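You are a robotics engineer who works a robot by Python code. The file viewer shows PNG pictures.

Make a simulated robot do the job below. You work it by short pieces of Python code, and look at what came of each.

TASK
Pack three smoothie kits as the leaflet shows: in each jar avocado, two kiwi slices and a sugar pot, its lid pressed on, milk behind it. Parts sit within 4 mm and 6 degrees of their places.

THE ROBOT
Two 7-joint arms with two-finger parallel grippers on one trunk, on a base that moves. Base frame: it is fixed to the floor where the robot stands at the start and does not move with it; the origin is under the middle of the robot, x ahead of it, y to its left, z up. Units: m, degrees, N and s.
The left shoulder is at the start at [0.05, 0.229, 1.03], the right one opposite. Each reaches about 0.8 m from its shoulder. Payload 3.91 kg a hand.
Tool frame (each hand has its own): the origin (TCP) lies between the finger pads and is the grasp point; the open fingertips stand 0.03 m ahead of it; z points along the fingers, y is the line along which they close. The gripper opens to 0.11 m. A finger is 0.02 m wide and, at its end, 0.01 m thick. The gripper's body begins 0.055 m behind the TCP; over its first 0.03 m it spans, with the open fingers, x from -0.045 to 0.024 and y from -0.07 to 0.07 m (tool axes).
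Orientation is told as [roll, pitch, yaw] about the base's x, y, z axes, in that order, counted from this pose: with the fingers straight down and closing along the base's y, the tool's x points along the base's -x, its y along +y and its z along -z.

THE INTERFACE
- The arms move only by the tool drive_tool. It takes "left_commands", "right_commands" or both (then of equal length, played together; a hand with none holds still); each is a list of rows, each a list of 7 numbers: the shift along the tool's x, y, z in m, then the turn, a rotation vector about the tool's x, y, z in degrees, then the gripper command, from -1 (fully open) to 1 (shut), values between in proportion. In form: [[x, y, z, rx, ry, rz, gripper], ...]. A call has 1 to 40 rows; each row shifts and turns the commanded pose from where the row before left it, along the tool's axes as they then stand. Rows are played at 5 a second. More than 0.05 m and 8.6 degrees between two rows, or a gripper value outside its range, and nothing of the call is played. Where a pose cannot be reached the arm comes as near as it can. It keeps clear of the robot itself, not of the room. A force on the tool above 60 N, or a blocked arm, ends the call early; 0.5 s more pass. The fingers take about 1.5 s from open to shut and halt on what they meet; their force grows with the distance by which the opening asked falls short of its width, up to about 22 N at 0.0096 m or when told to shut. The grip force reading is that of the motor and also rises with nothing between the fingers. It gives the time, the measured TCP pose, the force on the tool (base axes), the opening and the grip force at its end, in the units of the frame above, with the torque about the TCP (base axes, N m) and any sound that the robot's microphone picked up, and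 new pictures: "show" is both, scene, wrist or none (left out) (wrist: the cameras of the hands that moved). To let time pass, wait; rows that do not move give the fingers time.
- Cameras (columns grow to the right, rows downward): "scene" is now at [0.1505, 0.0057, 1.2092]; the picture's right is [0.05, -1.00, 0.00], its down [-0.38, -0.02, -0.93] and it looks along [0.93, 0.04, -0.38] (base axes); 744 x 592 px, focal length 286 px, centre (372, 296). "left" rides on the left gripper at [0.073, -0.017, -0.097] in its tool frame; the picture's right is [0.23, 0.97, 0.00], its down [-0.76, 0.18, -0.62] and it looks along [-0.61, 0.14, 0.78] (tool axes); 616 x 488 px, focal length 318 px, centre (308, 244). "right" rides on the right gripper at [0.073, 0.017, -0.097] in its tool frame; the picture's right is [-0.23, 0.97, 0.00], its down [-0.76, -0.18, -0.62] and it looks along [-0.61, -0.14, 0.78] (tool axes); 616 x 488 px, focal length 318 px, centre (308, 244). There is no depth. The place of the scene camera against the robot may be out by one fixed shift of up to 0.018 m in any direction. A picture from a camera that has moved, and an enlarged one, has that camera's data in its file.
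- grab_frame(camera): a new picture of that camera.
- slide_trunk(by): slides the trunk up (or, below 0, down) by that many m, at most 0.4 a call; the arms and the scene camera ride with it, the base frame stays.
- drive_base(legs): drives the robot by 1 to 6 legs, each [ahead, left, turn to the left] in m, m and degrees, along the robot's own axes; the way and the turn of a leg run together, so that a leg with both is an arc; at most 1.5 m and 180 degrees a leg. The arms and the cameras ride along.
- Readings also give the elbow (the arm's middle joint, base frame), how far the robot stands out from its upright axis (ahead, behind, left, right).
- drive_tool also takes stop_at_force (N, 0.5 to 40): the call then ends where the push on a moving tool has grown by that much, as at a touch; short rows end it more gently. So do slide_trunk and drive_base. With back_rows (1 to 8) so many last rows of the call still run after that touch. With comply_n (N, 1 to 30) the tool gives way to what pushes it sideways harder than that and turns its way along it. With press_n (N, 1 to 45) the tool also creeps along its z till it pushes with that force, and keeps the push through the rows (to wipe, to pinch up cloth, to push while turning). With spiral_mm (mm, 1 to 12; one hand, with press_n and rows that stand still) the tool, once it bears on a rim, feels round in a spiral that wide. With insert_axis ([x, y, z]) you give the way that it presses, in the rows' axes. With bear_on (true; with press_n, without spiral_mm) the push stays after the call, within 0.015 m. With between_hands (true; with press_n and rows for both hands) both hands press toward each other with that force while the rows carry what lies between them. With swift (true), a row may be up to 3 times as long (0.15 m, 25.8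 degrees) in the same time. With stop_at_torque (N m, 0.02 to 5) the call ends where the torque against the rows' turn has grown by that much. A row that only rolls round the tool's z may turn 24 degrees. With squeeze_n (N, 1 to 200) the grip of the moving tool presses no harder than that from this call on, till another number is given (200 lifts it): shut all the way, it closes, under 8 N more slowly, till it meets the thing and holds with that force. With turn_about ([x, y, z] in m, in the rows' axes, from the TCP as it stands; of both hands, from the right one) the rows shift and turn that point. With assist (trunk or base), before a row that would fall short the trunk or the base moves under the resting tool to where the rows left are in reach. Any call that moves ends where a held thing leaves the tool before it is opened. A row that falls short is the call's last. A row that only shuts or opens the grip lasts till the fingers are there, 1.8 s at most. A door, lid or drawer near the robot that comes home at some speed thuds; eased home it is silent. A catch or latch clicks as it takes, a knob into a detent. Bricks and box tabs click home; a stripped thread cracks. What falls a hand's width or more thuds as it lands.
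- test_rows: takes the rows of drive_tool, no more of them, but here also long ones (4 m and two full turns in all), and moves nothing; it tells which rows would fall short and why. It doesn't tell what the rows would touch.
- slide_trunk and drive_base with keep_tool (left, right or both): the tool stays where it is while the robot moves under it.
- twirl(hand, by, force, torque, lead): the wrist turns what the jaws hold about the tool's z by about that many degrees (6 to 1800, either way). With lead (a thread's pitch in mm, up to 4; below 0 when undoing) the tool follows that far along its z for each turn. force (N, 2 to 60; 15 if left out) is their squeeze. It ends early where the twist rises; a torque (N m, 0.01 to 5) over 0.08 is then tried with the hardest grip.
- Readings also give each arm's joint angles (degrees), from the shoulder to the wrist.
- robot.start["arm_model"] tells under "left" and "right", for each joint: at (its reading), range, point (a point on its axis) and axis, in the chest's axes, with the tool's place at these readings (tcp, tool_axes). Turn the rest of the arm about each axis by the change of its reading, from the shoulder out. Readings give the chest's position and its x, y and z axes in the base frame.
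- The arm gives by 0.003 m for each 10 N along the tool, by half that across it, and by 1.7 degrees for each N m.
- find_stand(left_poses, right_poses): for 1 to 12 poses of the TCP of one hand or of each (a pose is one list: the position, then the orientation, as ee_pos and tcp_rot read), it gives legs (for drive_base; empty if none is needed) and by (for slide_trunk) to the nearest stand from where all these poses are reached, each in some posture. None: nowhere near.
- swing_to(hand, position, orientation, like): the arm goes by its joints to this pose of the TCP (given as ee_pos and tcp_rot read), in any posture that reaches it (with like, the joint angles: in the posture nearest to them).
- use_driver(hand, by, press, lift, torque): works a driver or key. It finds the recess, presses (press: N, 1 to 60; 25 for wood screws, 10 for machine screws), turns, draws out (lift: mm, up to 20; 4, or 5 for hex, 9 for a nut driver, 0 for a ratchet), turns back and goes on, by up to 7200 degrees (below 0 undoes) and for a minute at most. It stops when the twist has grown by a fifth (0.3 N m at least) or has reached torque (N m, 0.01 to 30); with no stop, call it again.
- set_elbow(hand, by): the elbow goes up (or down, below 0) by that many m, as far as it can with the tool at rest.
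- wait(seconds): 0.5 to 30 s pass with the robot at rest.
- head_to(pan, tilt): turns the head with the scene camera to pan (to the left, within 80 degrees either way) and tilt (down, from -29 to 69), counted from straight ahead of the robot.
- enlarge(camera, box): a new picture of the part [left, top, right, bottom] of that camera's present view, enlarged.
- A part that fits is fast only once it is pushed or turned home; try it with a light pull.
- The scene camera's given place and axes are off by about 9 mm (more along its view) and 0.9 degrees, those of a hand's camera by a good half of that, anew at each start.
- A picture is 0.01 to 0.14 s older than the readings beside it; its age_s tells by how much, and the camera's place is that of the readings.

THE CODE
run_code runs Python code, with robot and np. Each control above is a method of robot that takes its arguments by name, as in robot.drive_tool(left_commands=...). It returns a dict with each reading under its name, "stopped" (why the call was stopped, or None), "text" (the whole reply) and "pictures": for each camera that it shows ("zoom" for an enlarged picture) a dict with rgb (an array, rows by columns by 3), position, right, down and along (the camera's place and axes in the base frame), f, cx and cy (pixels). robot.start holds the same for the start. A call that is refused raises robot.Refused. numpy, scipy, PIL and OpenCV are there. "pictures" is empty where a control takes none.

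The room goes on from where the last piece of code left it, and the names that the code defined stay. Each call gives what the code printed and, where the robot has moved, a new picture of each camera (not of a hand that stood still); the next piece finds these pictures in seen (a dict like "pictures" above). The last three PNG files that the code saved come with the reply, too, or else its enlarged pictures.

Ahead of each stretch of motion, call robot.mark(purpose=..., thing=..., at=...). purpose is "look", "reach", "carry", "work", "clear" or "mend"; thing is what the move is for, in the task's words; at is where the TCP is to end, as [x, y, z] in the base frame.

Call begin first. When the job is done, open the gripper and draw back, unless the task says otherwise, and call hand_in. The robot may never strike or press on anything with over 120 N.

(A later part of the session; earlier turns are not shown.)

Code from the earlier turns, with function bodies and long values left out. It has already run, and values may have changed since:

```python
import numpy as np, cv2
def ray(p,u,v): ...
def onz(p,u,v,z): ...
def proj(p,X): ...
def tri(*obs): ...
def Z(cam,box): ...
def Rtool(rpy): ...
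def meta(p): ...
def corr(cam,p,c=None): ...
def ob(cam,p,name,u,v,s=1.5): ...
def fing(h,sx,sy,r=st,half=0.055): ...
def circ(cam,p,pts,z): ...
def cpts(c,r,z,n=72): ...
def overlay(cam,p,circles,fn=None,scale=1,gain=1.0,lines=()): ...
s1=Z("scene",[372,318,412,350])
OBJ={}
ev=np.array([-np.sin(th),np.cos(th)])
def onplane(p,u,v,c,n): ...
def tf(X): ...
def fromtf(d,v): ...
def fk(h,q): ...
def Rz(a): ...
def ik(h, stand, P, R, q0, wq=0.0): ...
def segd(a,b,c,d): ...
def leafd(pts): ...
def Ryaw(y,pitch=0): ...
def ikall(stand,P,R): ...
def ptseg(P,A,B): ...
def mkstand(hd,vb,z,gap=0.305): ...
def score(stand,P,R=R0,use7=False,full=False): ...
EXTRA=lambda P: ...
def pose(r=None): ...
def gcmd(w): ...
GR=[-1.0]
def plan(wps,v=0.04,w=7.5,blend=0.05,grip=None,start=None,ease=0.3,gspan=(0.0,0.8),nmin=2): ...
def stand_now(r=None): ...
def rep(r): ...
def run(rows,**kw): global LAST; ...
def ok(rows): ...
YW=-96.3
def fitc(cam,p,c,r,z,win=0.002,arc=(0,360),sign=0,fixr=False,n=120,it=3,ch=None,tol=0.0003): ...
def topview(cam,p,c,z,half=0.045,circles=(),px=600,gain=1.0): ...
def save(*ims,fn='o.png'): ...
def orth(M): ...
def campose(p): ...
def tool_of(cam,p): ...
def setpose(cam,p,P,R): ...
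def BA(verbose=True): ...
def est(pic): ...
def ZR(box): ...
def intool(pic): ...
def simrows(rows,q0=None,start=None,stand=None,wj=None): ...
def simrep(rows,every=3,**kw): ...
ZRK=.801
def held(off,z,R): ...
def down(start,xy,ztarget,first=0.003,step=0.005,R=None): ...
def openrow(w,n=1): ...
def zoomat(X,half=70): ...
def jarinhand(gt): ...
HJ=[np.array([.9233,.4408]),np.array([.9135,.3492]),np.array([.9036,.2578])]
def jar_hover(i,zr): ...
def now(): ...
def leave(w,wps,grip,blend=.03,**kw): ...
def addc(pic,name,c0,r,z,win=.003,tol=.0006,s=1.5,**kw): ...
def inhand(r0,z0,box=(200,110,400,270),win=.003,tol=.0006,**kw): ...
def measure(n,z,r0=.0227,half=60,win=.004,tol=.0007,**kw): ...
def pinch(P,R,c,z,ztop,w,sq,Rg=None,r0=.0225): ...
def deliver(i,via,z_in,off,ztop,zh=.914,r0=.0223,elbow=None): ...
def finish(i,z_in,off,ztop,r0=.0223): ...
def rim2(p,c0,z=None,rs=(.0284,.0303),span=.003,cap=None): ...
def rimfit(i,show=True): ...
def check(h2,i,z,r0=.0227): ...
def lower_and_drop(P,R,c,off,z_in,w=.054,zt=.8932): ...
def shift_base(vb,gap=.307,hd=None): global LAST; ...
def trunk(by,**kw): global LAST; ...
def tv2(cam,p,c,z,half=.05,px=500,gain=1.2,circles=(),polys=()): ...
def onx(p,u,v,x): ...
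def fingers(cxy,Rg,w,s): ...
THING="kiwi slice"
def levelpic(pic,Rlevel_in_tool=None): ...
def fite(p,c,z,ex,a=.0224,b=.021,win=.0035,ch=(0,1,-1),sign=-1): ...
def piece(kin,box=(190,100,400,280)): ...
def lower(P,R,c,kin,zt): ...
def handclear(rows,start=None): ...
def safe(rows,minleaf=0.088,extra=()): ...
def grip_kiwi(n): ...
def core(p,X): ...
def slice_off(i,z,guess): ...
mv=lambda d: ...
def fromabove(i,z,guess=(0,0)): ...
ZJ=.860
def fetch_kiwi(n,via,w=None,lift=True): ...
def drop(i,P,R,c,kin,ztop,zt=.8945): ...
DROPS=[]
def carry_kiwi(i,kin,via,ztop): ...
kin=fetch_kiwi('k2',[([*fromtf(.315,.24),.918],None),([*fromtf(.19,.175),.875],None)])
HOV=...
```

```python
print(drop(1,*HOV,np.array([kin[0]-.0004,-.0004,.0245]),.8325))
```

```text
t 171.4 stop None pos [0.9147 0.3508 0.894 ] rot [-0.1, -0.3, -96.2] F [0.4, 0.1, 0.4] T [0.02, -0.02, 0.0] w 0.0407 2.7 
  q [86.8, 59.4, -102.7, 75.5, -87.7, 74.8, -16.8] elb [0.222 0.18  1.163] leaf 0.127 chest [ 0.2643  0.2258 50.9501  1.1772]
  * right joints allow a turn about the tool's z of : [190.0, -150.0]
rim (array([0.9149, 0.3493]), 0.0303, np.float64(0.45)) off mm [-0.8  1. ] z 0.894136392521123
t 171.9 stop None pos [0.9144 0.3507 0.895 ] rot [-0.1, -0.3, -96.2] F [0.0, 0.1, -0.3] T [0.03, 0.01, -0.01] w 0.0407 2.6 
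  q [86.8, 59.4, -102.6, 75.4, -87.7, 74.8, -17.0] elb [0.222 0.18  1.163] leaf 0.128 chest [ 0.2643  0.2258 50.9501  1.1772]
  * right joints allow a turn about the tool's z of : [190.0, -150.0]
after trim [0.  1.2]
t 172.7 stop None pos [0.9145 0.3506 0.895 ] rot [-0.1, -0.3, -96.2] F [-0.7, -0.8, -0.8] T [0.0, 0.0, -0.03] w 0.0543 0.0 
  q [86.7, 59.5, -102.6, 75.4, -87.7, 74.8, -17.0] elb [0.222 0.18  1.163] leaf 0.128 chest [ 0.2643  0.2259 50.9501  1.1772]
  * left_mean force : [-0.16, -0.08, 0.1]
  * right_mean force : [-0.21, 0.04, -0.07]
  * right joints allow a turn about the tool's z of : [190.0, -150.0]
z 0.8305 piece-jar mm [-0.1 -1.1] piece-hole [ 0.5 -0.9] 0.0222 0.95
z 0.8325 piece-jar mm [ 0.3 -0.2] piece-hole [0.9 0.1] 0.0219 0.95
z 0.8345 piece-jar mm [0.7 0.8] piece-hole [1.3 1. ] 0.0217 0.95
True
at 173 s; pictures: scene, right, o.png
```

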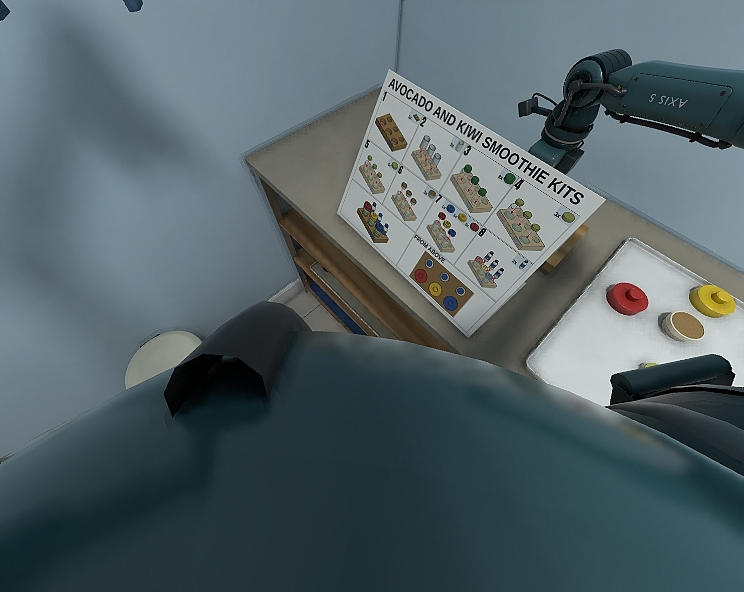

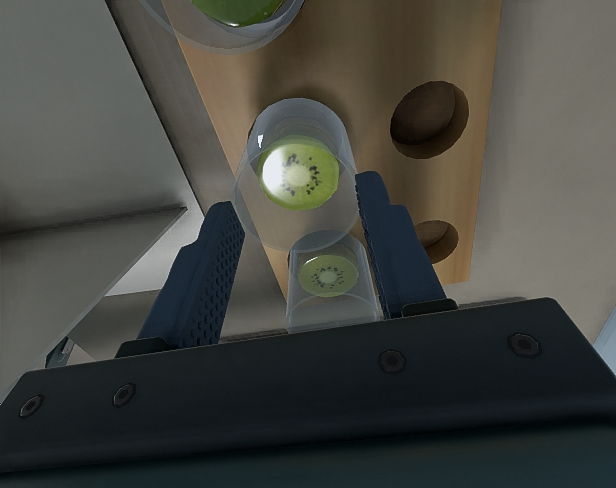

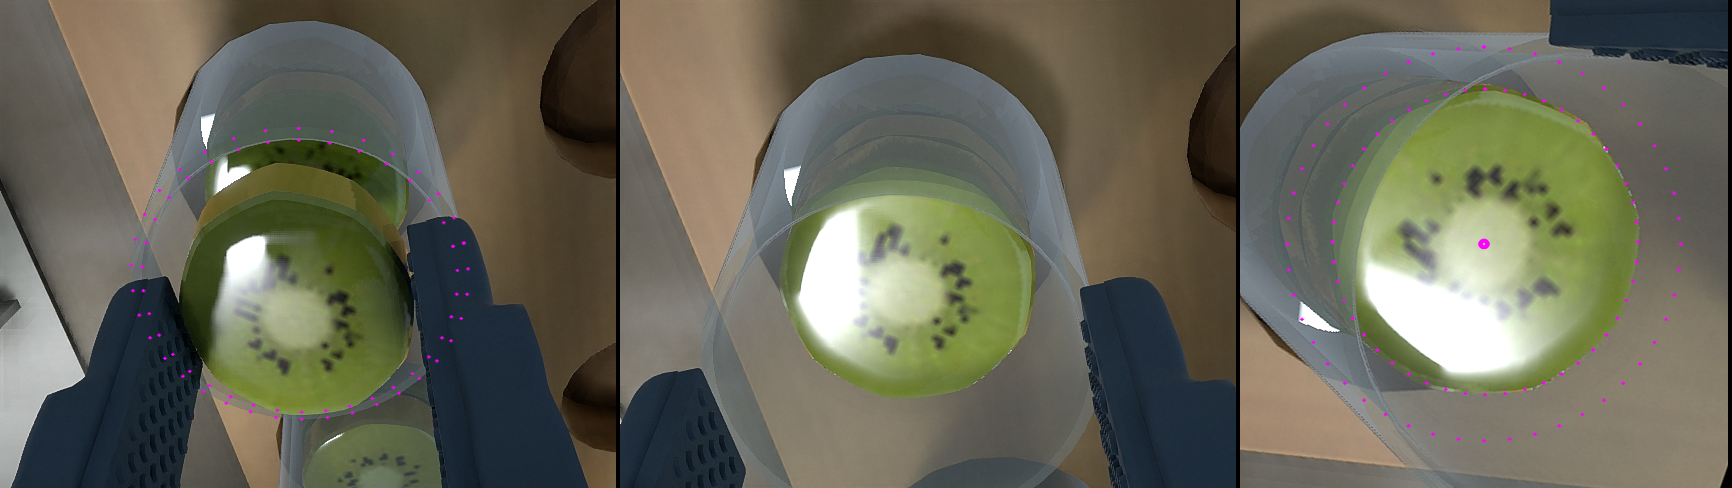

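```python
kin=fetch_kiwi('k4',[([*fromtf(.31,.24),.918],None),([*fromtf(.235,.085),.875],None)])
if kin is not None: HOV=carry_kiwi(2,kin,lambda P:[([P[0]+.004,P[1]+.004,.86],Ryaw(YW)),([*fromtf(.31,.23),.921],None)],.8325)
```

```text
hand to leaflet 0.058
sim: rows 15 min leaf 0.133 margins [ 79.  19.  23.  27.  60.  37. 129.] err 0.0 end [  87.  125. -124.  112. -104.   56.  -42.]
t 175.7 stop None pos [ 0.7727 -0.0244  0.8399] rot [0.0, -0.1, -96.2] F [-0.4, -0.2, -0.5] T [-0.01, 0.0, -0.01] w 0.0543 0.0 
  q [85.3, 127.3, -118.3, 114.6, -101.7, 59.8, -43.1] elb [ 0.035 -0.114  1.183] leaf 0.269 chest [ 0.2643  0.2263 50.9501  1.1806]
  * right joints allow a turn about the tool's z of : [230.0, -130.0]
k4 [ 0.7711 -0.0239] 0.0224 0.0223 0.96 vs model [0.4 0.2]
t 178.0 stop None pos [ 0.7696 -0.025   0.8091] rot [0.1, 0.1, -96.3] F [-0.6, 0.5, 0.8] T [0.03, -0.02, 0.02] w 0.0431 1.8 
  q [86.0, 124.0, -124.7, 111.9, -103.9, 54.1, -41.1] elb [ 0.048 -0.11   1.181] leaf 0.273 chest [ 0.2642  0.2263 50.9501  1.1806]
  * right joints allow a turn about the tool's z of : [220.0, -130.0]
piece in tool [-0.0001 -0.0001  0.0229] moved mm [-0.7 -1.4 -0. ] 0.0224 0.0212 0.84
hand to leaflet 0.059
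sim: rows 13 min leaf 0.138 margins [ 80.  20.  24.  28.  61.  37. 130.] err 0.0 end [  87.   76. -104.   89.  -91.   73.  -19.]
t 180.9 stop None pos [0.9015 0.256  0.9077] rot [0.2, 0.2, -96.2] F [0.5, 0.0, 0.5] T [-0.03, 0.01, -0.02] w 0.0408 2.1 
  q [88.7, 76.9, -103.5, 90.9, -90.7, 75.1, -18.6] elb [0.211 0.083 1.173] leaf 0.143 chest [ 0.2645  0.2251 50.9501  1.1809]
  * right joints allow a turn about the tool's z of : [190.0, -150.0]
[0.9014 0.2563 0.9078] rim [0.9038 0.2578] 0.4
at 181 s; pictures: scene, right, o2.png, o.png
```

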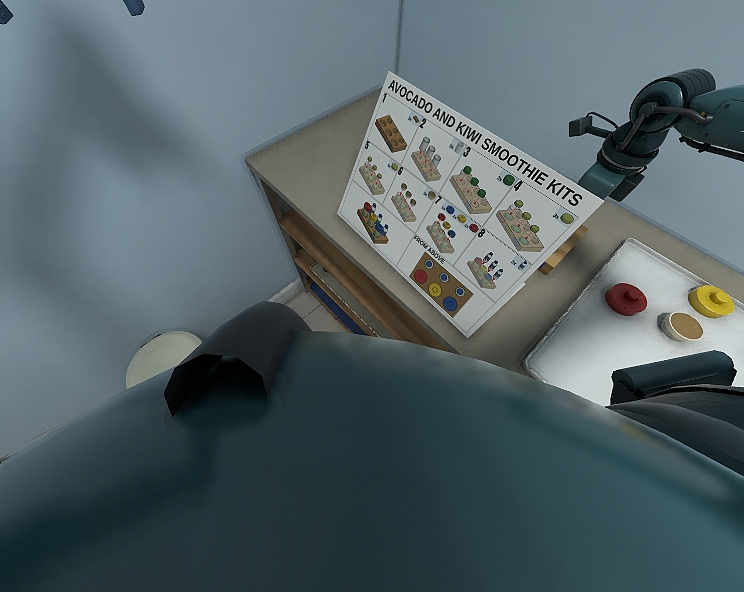

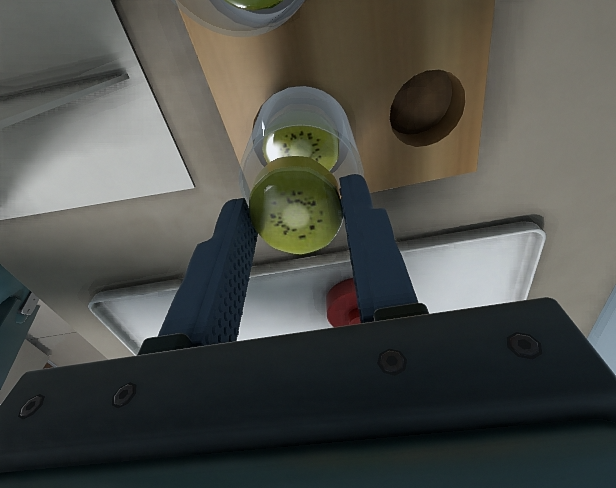

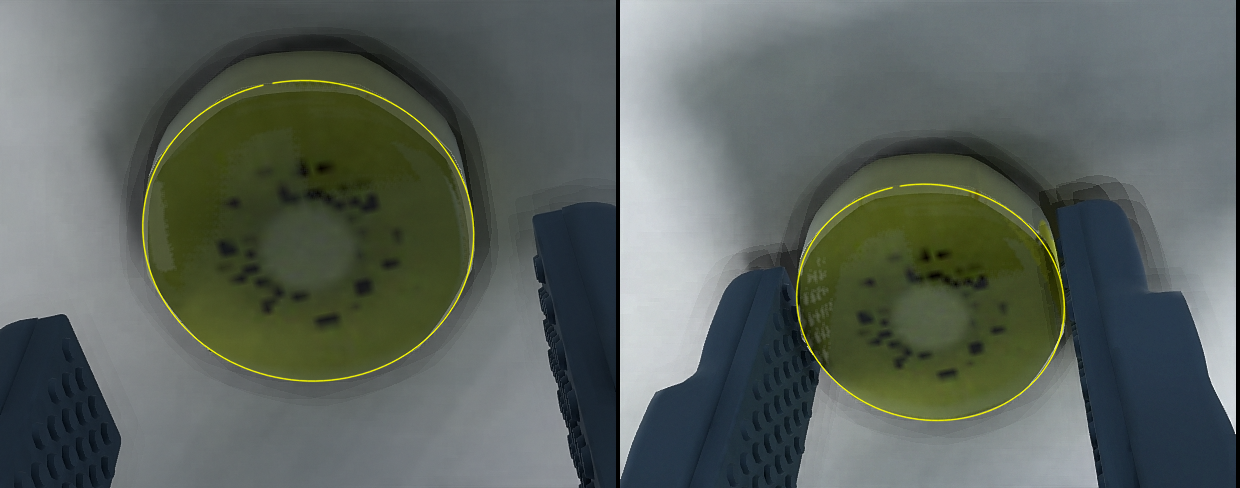

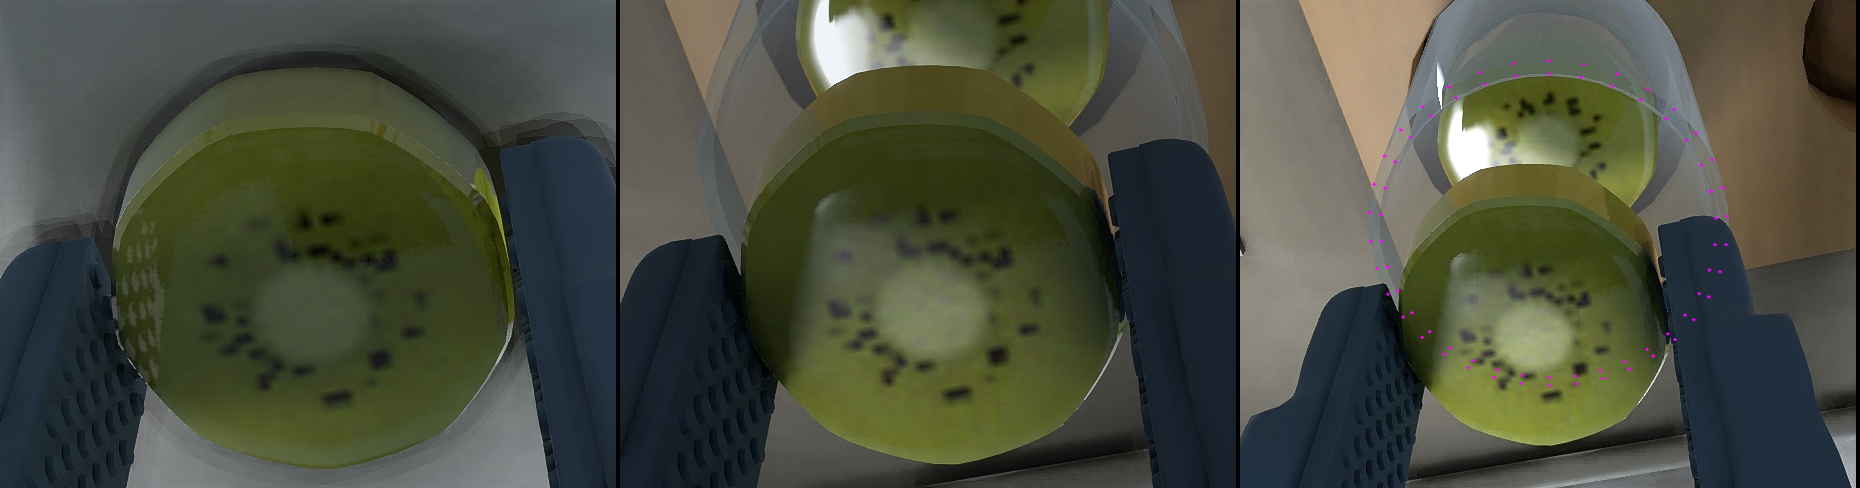

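```python
import inspect
def drop(i,P,R,c,kin,ztop,zt=.8945):
    e,z,im=lower(P,R,c,kin,zt)
    if np.linalg.norm(e)<.0017 and z<.8985:
        run(openrow(.054)*2);h2=ZR([220,80,390,240]);DROPS.append(h2);save(im,np.clip(h2['rgb']*1.3,0,255).astype(np.uint8),check(h2,i,ztop,r0=.0223));return True
    save(im);print('NOT RELEASED');return False
print(drop(2,*HOV,np.array([kin[0]-.0009,-.0004,.0235]),.8325))
```

```text
t 182.0 stop None pos [0.9059 0.2611 0.8943] rot [0.2, 0.2, -96.2] F [0.2, 0.9, 0.6] T [0.0, 0.01, 0.02] w 0.0408 2.1 
  q [87.0, 75.2, -103.8, 88.6, -90.5, 73.2, -19.3] elb [0.213 0.096 1.17 ] leaf 0.139 chest [ 0.2645  0.225  50.9501  1.1809]
  * right joints allow a turn about the tool's z of : [190.0, -150.0]
rim (array([0.904 , 0.2584]), 0.0303, np.float64(0.42)) off mm [1.7 1.6] z 0.8944860865934685
NOT RELEASED
False
at 182 s; pictures: scene, right, o.png
```

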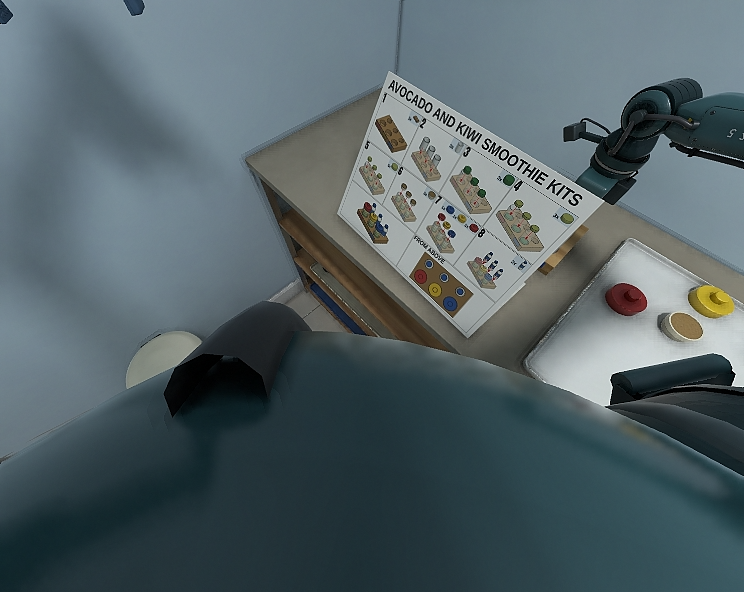

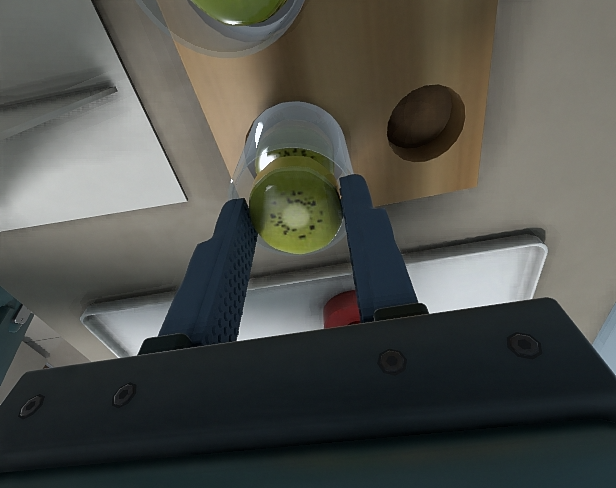

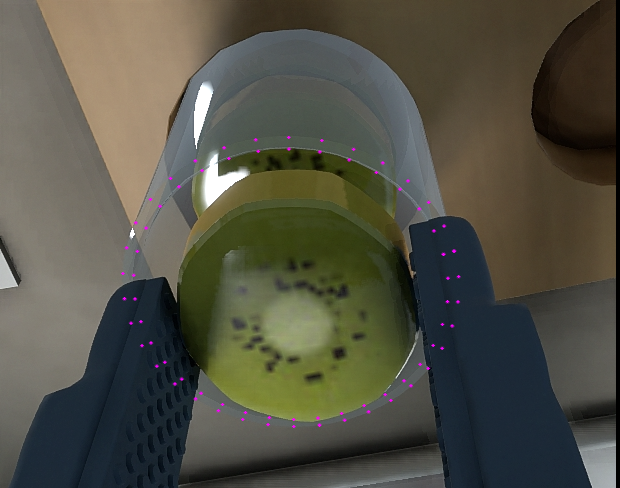

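```python
def trim(d):
    P,R=now();return run([[*map(float,R.T@np.r_[d,0]),0,0,0,GR[0]]])
kk=np.array([kin[0]-.0009,-.0004,.0235])
trim(np.array([-.0019,-.0015]))
h=ZR([200,90,400,280]);P,R=est(h);c2=rim2(h,[.904,.2584],span=.0012);e=(P+R@kk)[:2]-c2[0];print('after trim',(e*1000).round(1))
if np.linalg.norm(e)<.0017:
    run(openrow(.054)*2);h2=ZR([220,80,390,240]);DROPS.append(h2);save(np.clip(h2['rgb']*1.3,0,255).astype(np.uint8),check(h2,2,.8325,r0=.0223))
```

```text
t 182.6 stop None pos [0.9045 0.259  0.895 ] rot [0.2, 0.2, -96.2] F [-0.1, 0.1, -0.2] T [-0.03, 0.02, 0.01] w 0.0408 2.0 
  q [87.0, 75.8, -103.8, 89.5, -90.8, 73.2, -19.0] elb [0.213 0.091 1.169] leaf 0.139 chest [ 0.2646  0.2251 50.9501  1.1808]
  * right joints allow a turn about the tool's z of : [190.0, -150.0]
after trim [-0.3  0. ]
t 183.4 stop None pos [0.9045 0.2589 0.8949] rot [0.2, 0.2, -96.2] F [-0.2, -0.4, 0.1] T [-0.03, -0.03, 0.01] w 0.0539 0.1 
  q [87.0, 75.8, -103.8, 89.5, -90.7, 73.2, -19.0] elb [0.213 0.091 1.169] leaf 0.139 chest [ 0.2646  0.2251 50.9501  1.1809]
  * left_mean force : [-0.05, -0.22, -0.01]
  * right_mean force : [0.03, 0.44, 0.01]
  * right joints allow a turn about the tool's z of : [190.0, -150.0]
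z 0.8305 piece-jar mm [-3.5  2.6] piece-hole [-2.7  3. ] 0.0222 0.82
z 0.8325 piece-jar mm [-3.   3.5] piece-hole [-2.2  3.9] 0.022 0.82
z 0.8345 piece-jar mm [-2.6  4.4] piece-hole [-1.8  4.8] 0.0217 0.82
at 183 s; pictures: scene, right, o.png
```

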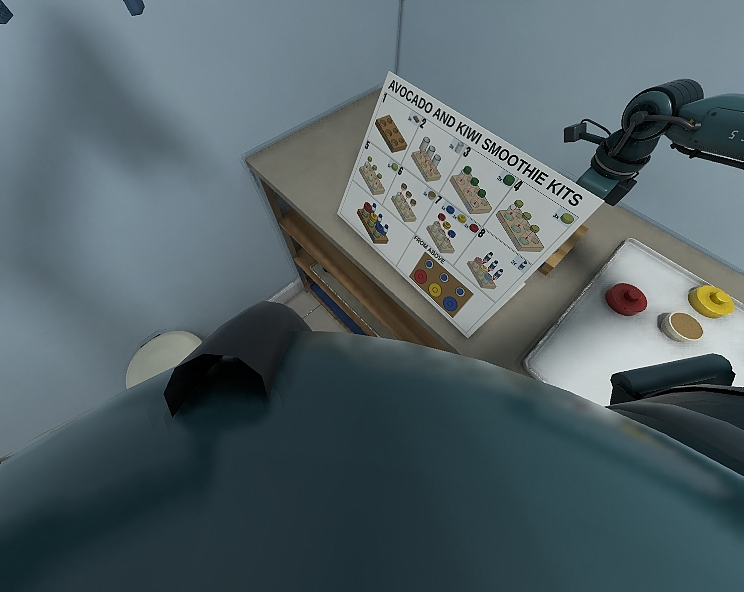

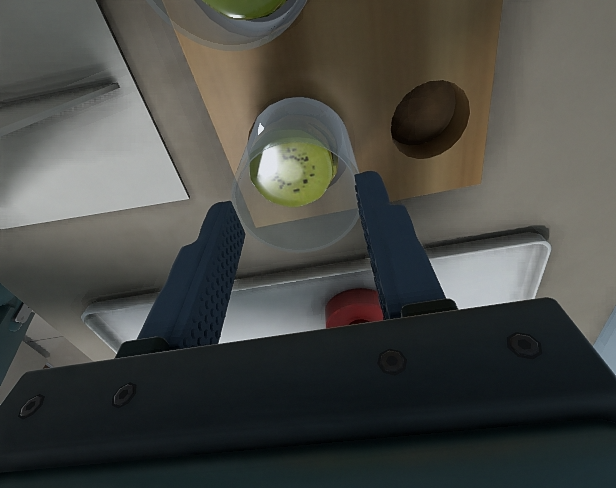

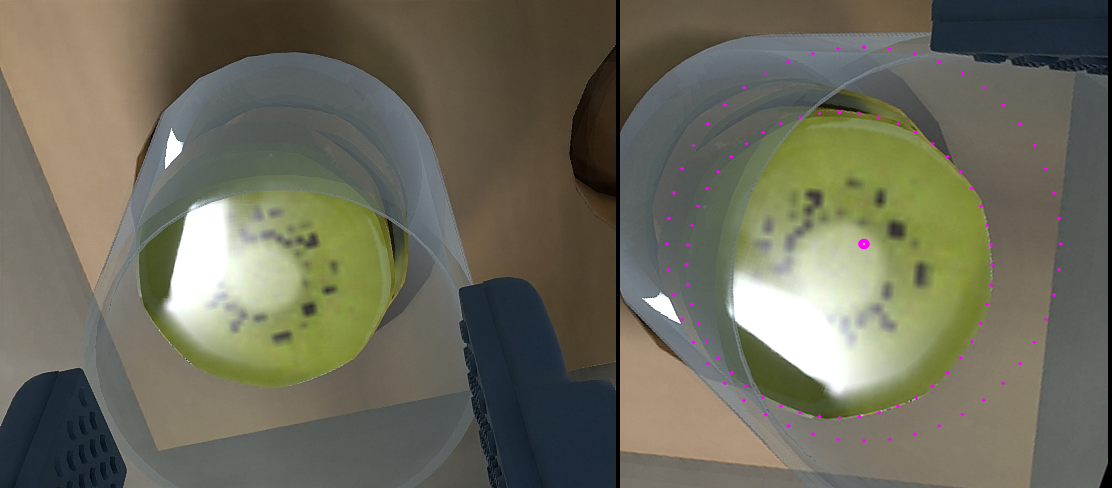

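```python
robot.mark(purpose="mend",thing=THING,at=[.9015,.2615,.865])
P,R=now();h2=DROPS[-1]
jc=rim2(h2,HJ[2])[0];hc=fitc('right',h2,HJ[2],.031,ZRK,win=.002,tol=.0004,fixr=True)[0];sc_=fitc('right',h2,jc+[-.003,.0035],.0221,.8325,win=.002,tol=.0007,ch=[0,1,-1],sign=-1)[0]
goal=(jc+hc)/2;dnudge=goal-sc_;print(jc,hc,sc_,dnudge)
r=run([[0,0,0,0,0,0,gcmd(.003)]],squeeze_n=200)
if r['right_grip_width']<.008:
    P,R=now()
    r=run(plan([([*sc_,.872],Ryaw(YW))],v=.012,start=(P,R)))
    P,R=now()
    r=run(down((P,R),P[:2],.860,first=.0015,step=.0015),stop_at_force=1.5)
    b0=ZR([215,95,385,255]);P,R=est(b0);hb0=fitc('right',b0,hc,.031,ZRK,win=.002,tol=.0004,fixr=True,arc=(-30,200))[0]-P[:2];print('hole-hand',hb0*1000)
    save(np.clip(b0['rgb']*1.4,0,255).astype(np.uint8))
```

```text
[0.9043 0.2588] [0.9038 0.2587] [0.9013 0.2622] [ 0.0028 -0.0034]
t 184.4 stop None pos [0.9044 0.2589 0.8949] rot [0.2, 0.2, -96.2] F [-0.2, 0.9, -0.1] T [0.05, 0.01, -0.02] w 0.0041 0.1 
  q [87.0, 75.8, -103.8, 89.5, -90.7, 73.2, -19.0] elb [0.213 0.091 1.169] leaf 0.139 chest [ 0.2646  0.2251 50.9501  1.1808]
  * left_mean force : [-0.16, 0.11, 0.28]
  * right_mean force : [0.29, -0.1, 0.05]
  * right joints allow a turn about the tool's z of : [190.0, -150.0]
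t 185.5 stop None pos [0.9027 0.262  0.8746] rot [-0.2, -0.3, -96.2] F [0.1, 0.6, -0.3] T [0.02, 0.01, 0.02] w 0.0041 0.1 
  q [84.5, 74.0, -104.4, 87.6, -90.7, 70.6, -19.0] elb [0.215 0.098 1.164] leaf 0.13 chest [ 0.2645  0.2251 50.9501  1.1809]
  * right joints allow a turn about the tool's z of : [190.0, -150.0]
t 187.6 stop stopped in row 8 (right hand): the force on the tool changed by as much as was asked; the commanded pose now lies on the row's line, as far along as the tool got pos [0.9011 0.2618 0.8637] rot [-0.2, -0.3, -96.2] F [0.8, 0.9, 0.1] T [0.0, 0.01, 0.05] w 0.0041 0.1 
  q [83.2, 73.5, -104.6, 87.3, -90.9, 69.2, -18.7] elb [0.217 0.1   1.164] leaf 0.126 chest [ 0.2645  0.2251 50.9501  1.1808]
  * right joints allow a turn about the tool's z of : [190.0, -150.0]
  * stopped in row 8 (right hand) : the force on the tool changed by as much as was asked; the commanded pose now lies on the row's line, as far along as the tool got
hole-hand [ 2.6337 -4.0522]
at 188 s; pictures: scene, right, o.png
```

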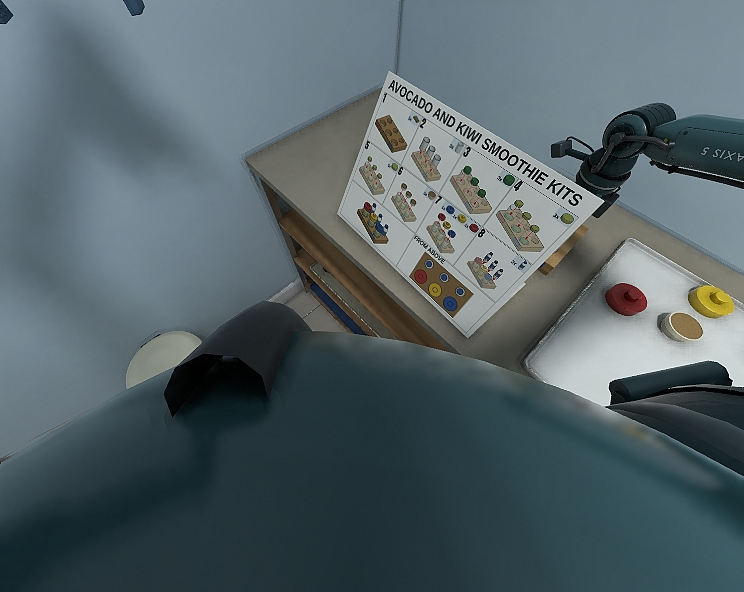

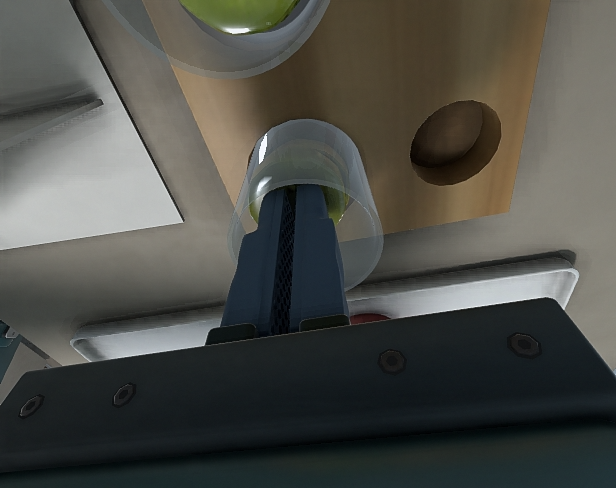

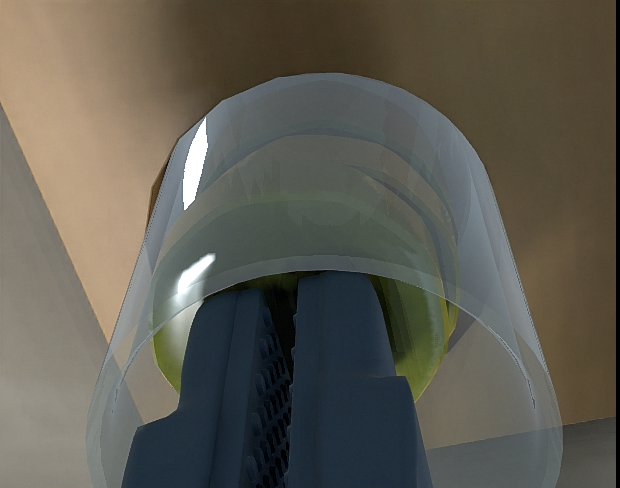

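```python
P,R=now()
r=run([mv([0,0,-.0007]),mv([.0007,-.0009,0]),mv([.0008,-.001,0]),mv([.0008,-.001,0]),mv([.0007,-.0009,0]),mv([0,0,0]),mv([0,0,0])])
b1=ZR([215,95,385,255]);P,R=est(b1);hb1=fitc('right',b1,hc,.031,ZRK,win=.002,tol=.0004,fixr=True,arc=(-30,200))[0]-P[:2];print('hole-hand',hb1*1000,'hand moved',(hb0-hb1)*1000)
save(*[cv2.resize(np.clip(b['rgb']*1.5,0,255).astype(np.uint8),None,fx=1.4,fy=1.4,interpolation=cv2.INTER_CUBIC) for b in(b0,b1)])
```

```text
t 189.1 stop None pos [0.9048 0.2574 0.8631] rot [-0.2, -0.2, -96.2] F [0.4, -0.3, 1.3] T [0.01, -0.01, 0.03] w 0.0041 0.1 
  q [83.0, 74.0, -104.5, 86.8, -90.7, 69.0, -19.6] elb [0.216 0.1   1.163] leaf 0.13 chest [ 0.2645  0.2251 50.9501  1.1809]
  * left_mean force : [-0.23, -0.13, 0.08]
  * right_mean force : [-0.18, 0.39, 1.1]
  * right joints allow a turn about the tool's z of : [190.0, -150.0]
hole-hand [-0.8476  0.4676] hand moved [ 3.4813 -4.5198]
at 189 s; pictures: scene, right, o.png
```

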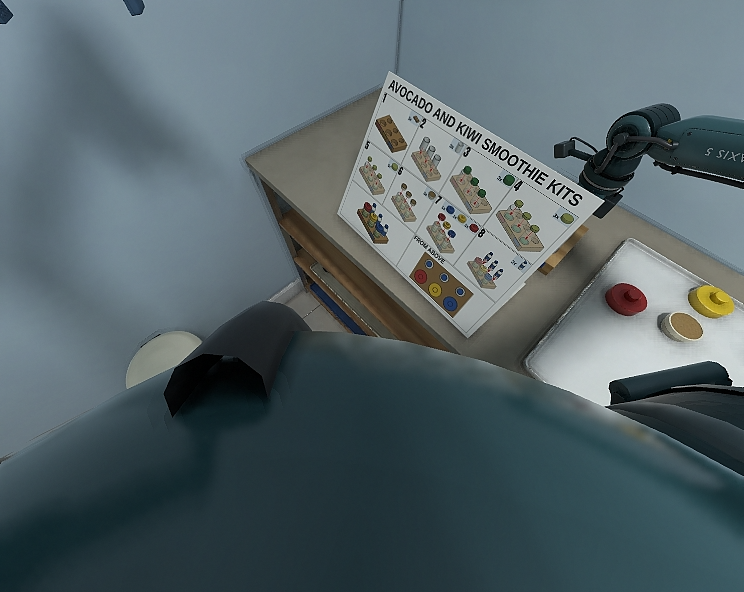

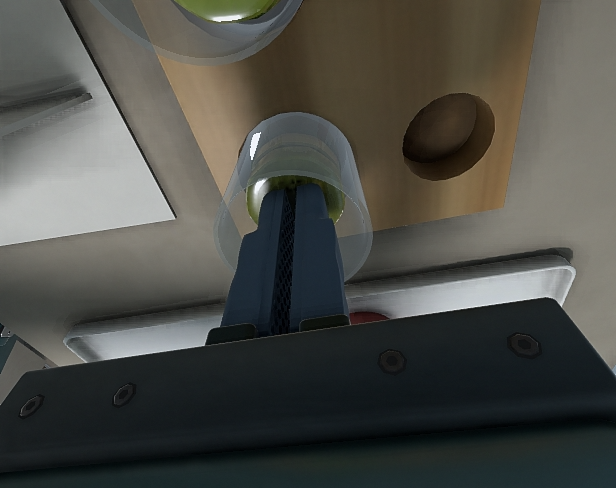

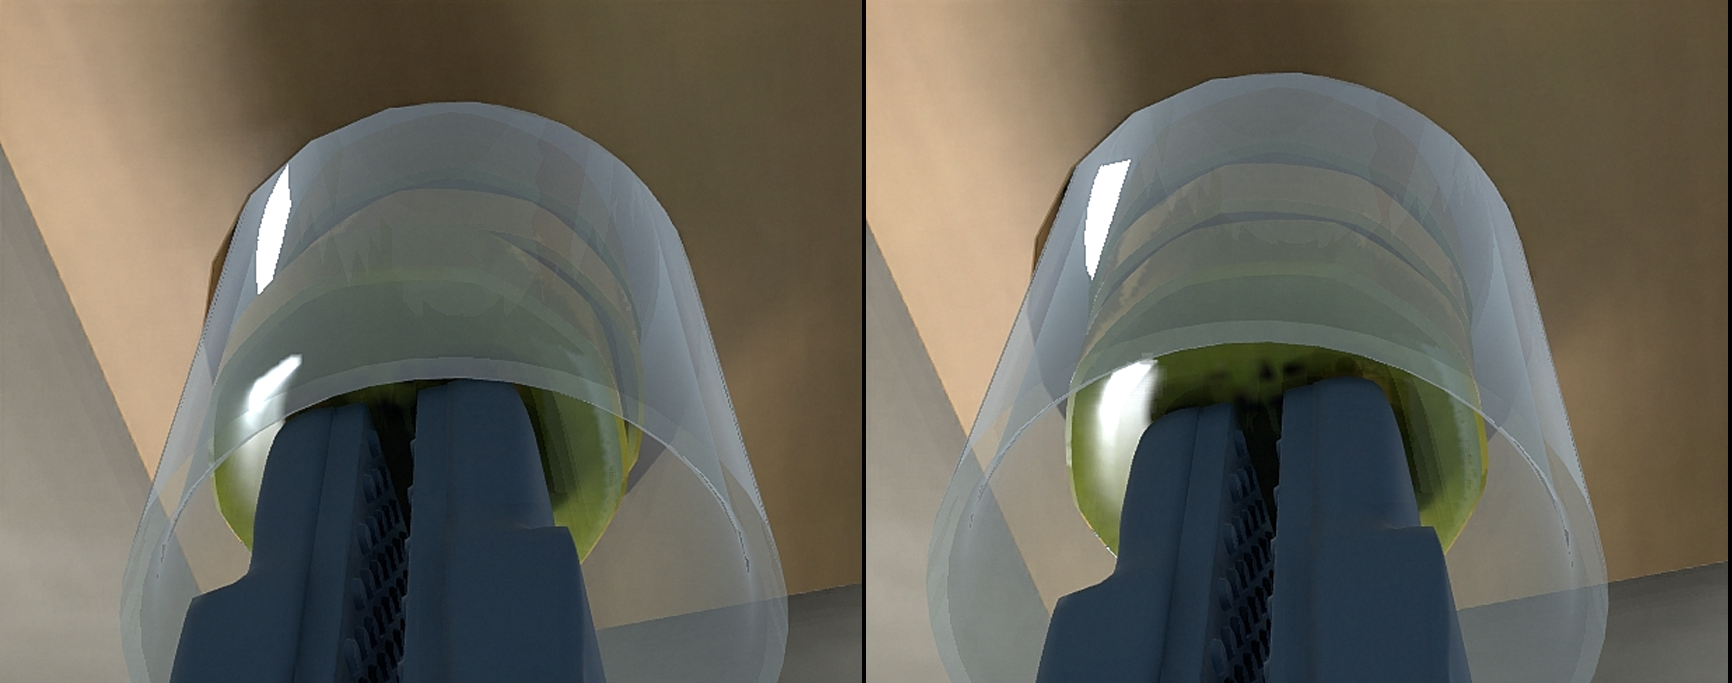

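```python
THING="sugar pot"
robot.mark(purpose="reach",thing=THING,at=[*OBJ['p1'][:2],.823])
P,R=now()
r=run(plan([([P[0],P[1],.918],Ryaw(YW)),([*(P[:2]-.038*ev),.92],None)],blend=.012,v=.022,start=(P,R),grip=gcmd(.076),gspan=(.65,.9)))
save(fromabove(2,.8325))
```

```text
t 191.0 stop None pos [0.9004 0.2211 0.9216] rot [0.1, -0.1, -96.2] F [0.1, 0.1, -0.1] T [0.01, 0.02, -0.01] w 0.076 0.2 
  q [88.0, 83.3, -100.1, 94.5, -91.3, 78.0, -21.5] elb [0.204 0.053 1.176] leaf 0.158 chest [ 0.2645  0.2251 50.9501  1.1809]
  * right joints allow a turn about the tool's z of : [190.0, -150.0]
hole (array([0.9043, 0.2584]), 0.031, np.float64(0.85)) core-hole [ 0.  -0.4] jar-hole [0.7 0.5]
at 191 s; pictures: scene, right, o.png
```

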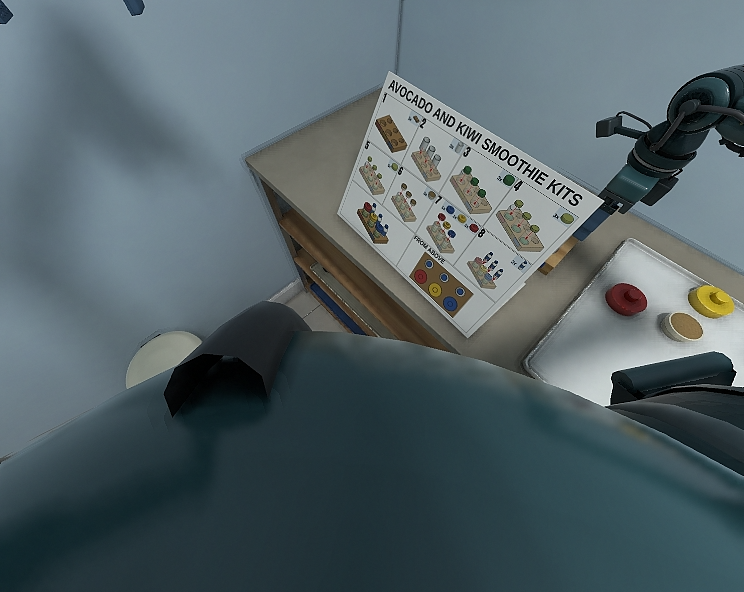

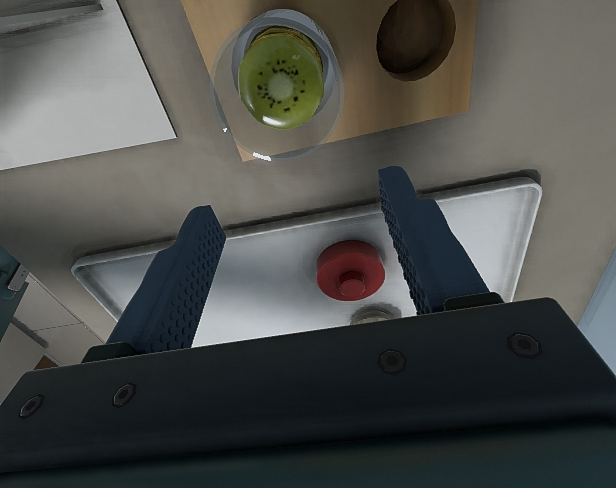

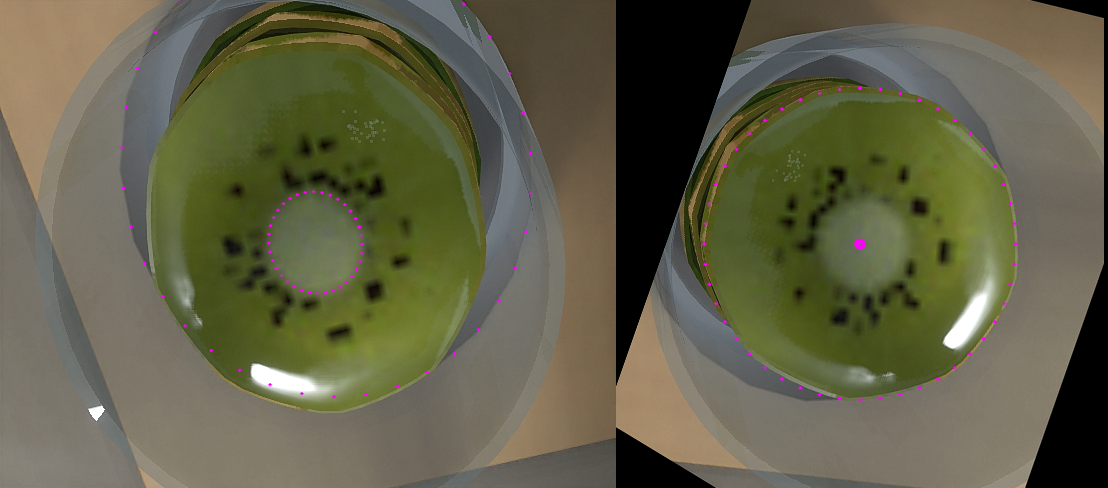

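```python
ZP=.798
P,R=now()
rows=plan([([OBJ['p1'][0],OBJ['p1'][1]+.04,.895],Ryaw(YW)),([*OBJ['p1'][:2],.856],None)],blend=.04,start=(P,R))
def potfit(j,c0,z):
    a=fitc('right',j,c0,.0275,z,win=.003,sign=1,ch=[0,0,1],tol=.0004);b=fitc('right',j,a[0],.030,z,win=.001,tol=.0003)
    print('pot inner',a,'outer',b);return a,b
if safe(rows,extra=[[0,0,.017,0,0,0,0]]*2):
    r=run(rows)
    j=zoomat(OBJ['p1'],78);P,R=est(j);a,b=potfit(j,OBJ['p1'],ZP)
    save(overlay('right',j,[(a[0],a[1],ZP),(b[0],b[1],ZP),(b[0],.030,ZP-.010)],scale=1.4,gain=1.2),overlay('scene',s1,[(np.array([.8957,-.0328]),.026,.787)],scale=1))
```

```text
hand to leaflet 0.066
sim: rows 11 min leaf 0.16 margins [ 82.  37.  28.  47.  72.  37. 115.] err 0.0001 end [  85.  106. -119.   84.  -84.   56.  -57.]
t 193.2 stop None pos [ 0.898  -0.0328  0.8545] rot [0.0, 0.0, -96.7] F [-0.3, -0.4, 0.1] T [-0.01, -0.03, -0.02] w 0.076 0.1 
  q [84.6, 109.9, -112.0, 87.0, -86.4, 63.0, -56.6] elb [ 0.115 -0.064  1.18 ] leaf 0.31 chest [ 0.2658  0.225  50.9501  1.1788]
  * right joints allow a turn about the tool's z of : [230.0, -110.0]
pot inner (array([ 0.8967, -0.0336]), np.float64(0.027509167086409513), np.float64(1.0)) outer (array([ 0.8967, -0.0336]), np.float64(0.030068860943811455), np.float64(0.94))
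at 193 s; pictures: scene, right, o.png
```

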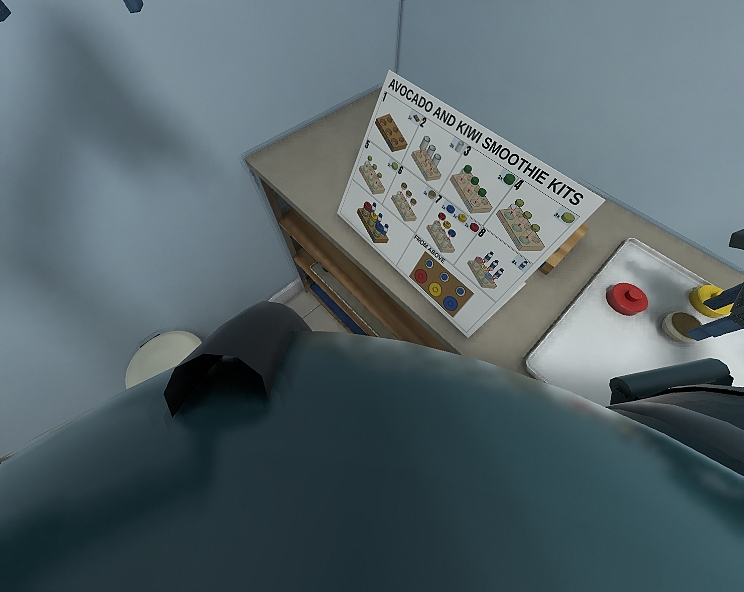

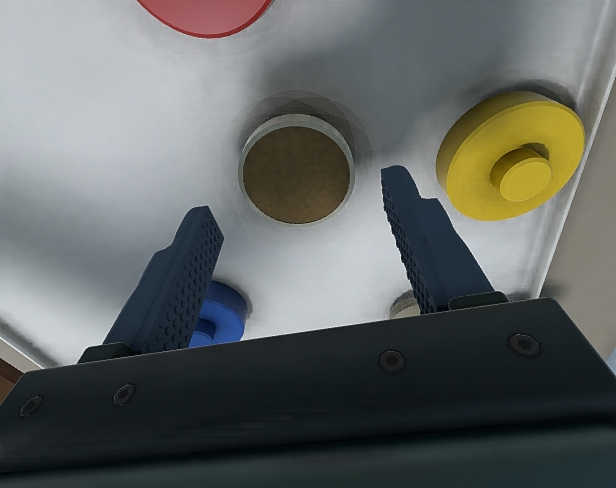

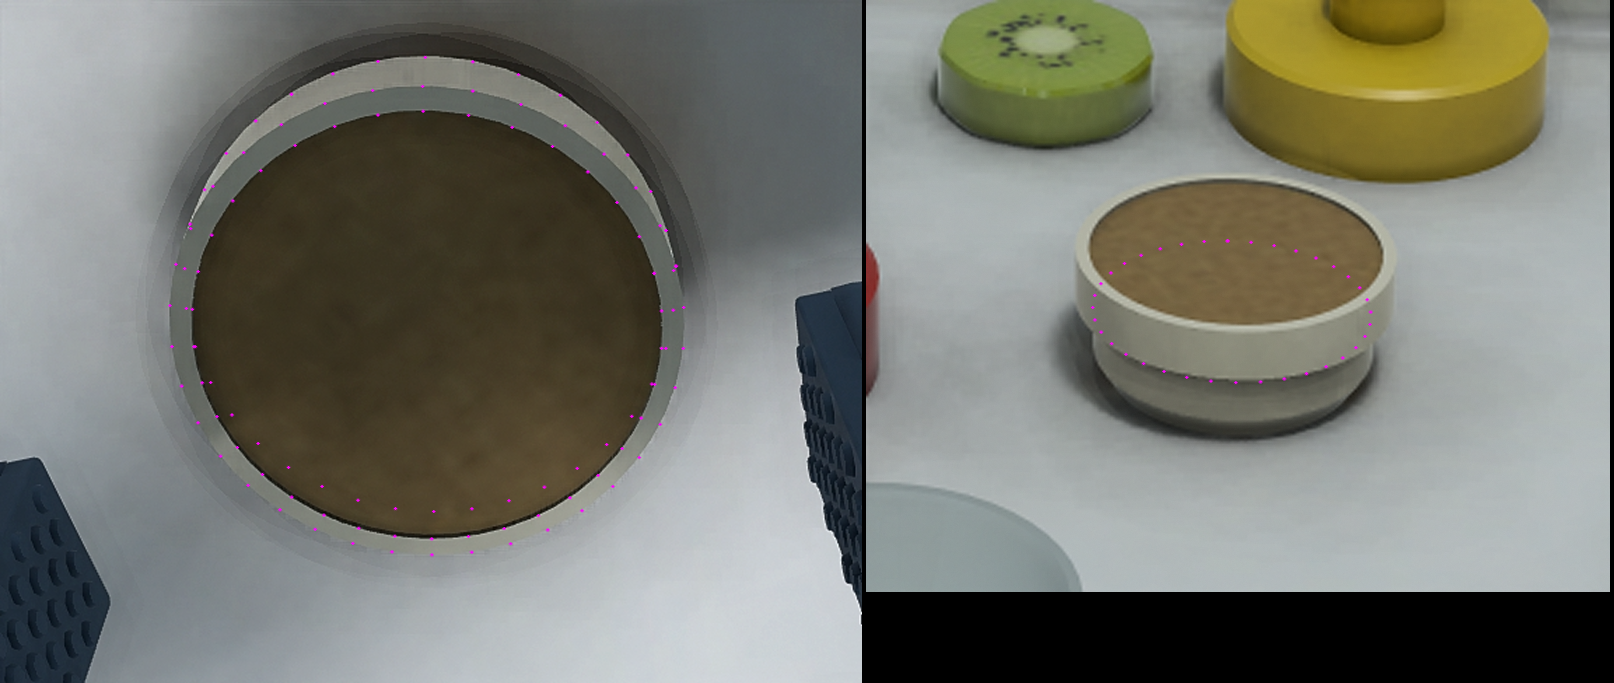

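```python
def pot_inhand(z0):
    g=ZR([180,100,420,310]);gt=intool(g);out=[]
    c,rr,f=fitc('right',gt,[0,0],.0275,z0,win=.003,sign=1,ch=[0,0,1],tol=.0004)
    zc=corr('right',gt)['position'][2];z=zc-(zc-z0)*.0275/rr
    c,rr,f=fitc('right',gt,c,.0275,z,win=.002,sign=1,ch=[0,0,1],tol=.0004);print('pot in hand: z assumed',round(z0,4),'by size',round(z,4),c,round(rr,5),f)
    return np.array([-c[0],c[1],-z]),overlay('right',gt,[(c,rr,z),(c,.03,z-.01)],gain=1.2)
def grip_pot(P,R,c,Rg):
    tgt=c+Rg[:2,1]*.0004
    r=run(plan([([*tgt,.838],Rg),([*tgt,.8222],None)],v=.012,blend=.005,start=(P,R))+[[0,0,0,0,0,0,1.0]],squeeze_n=10)
    P,R=now();return pot_inhand(ZP-P[2])
kin,im=grip_pot(P,R,a[0],Ryaw(YW));save(im)
```

```text
t 196.0 stop None pos [ 0.8952 -0.0332  0.8213] rot [-0.1, 0.0, -96.2] F [-0.5, -0.4, 0.0] T [-0.01, 0.01, 0.01] w 0.059 10.3 
  q [83.5, 106.5, -118.0, 84.1, -83.8, 56.3, -57.6] elb [ 0.127 -0.051  1.178] leaf 0.309 chest [ 0.2658  0.2251 50.9501  1.1788]
  * right joints allow a turn about the tool's z of : [230.0, -110.0]
pot in hand: z assumed -0.0246 by size -0.0239 [ 0.0009 -0.0003] 0.0275 1.0
at 196 s; pictures: scene, right, o.png
```

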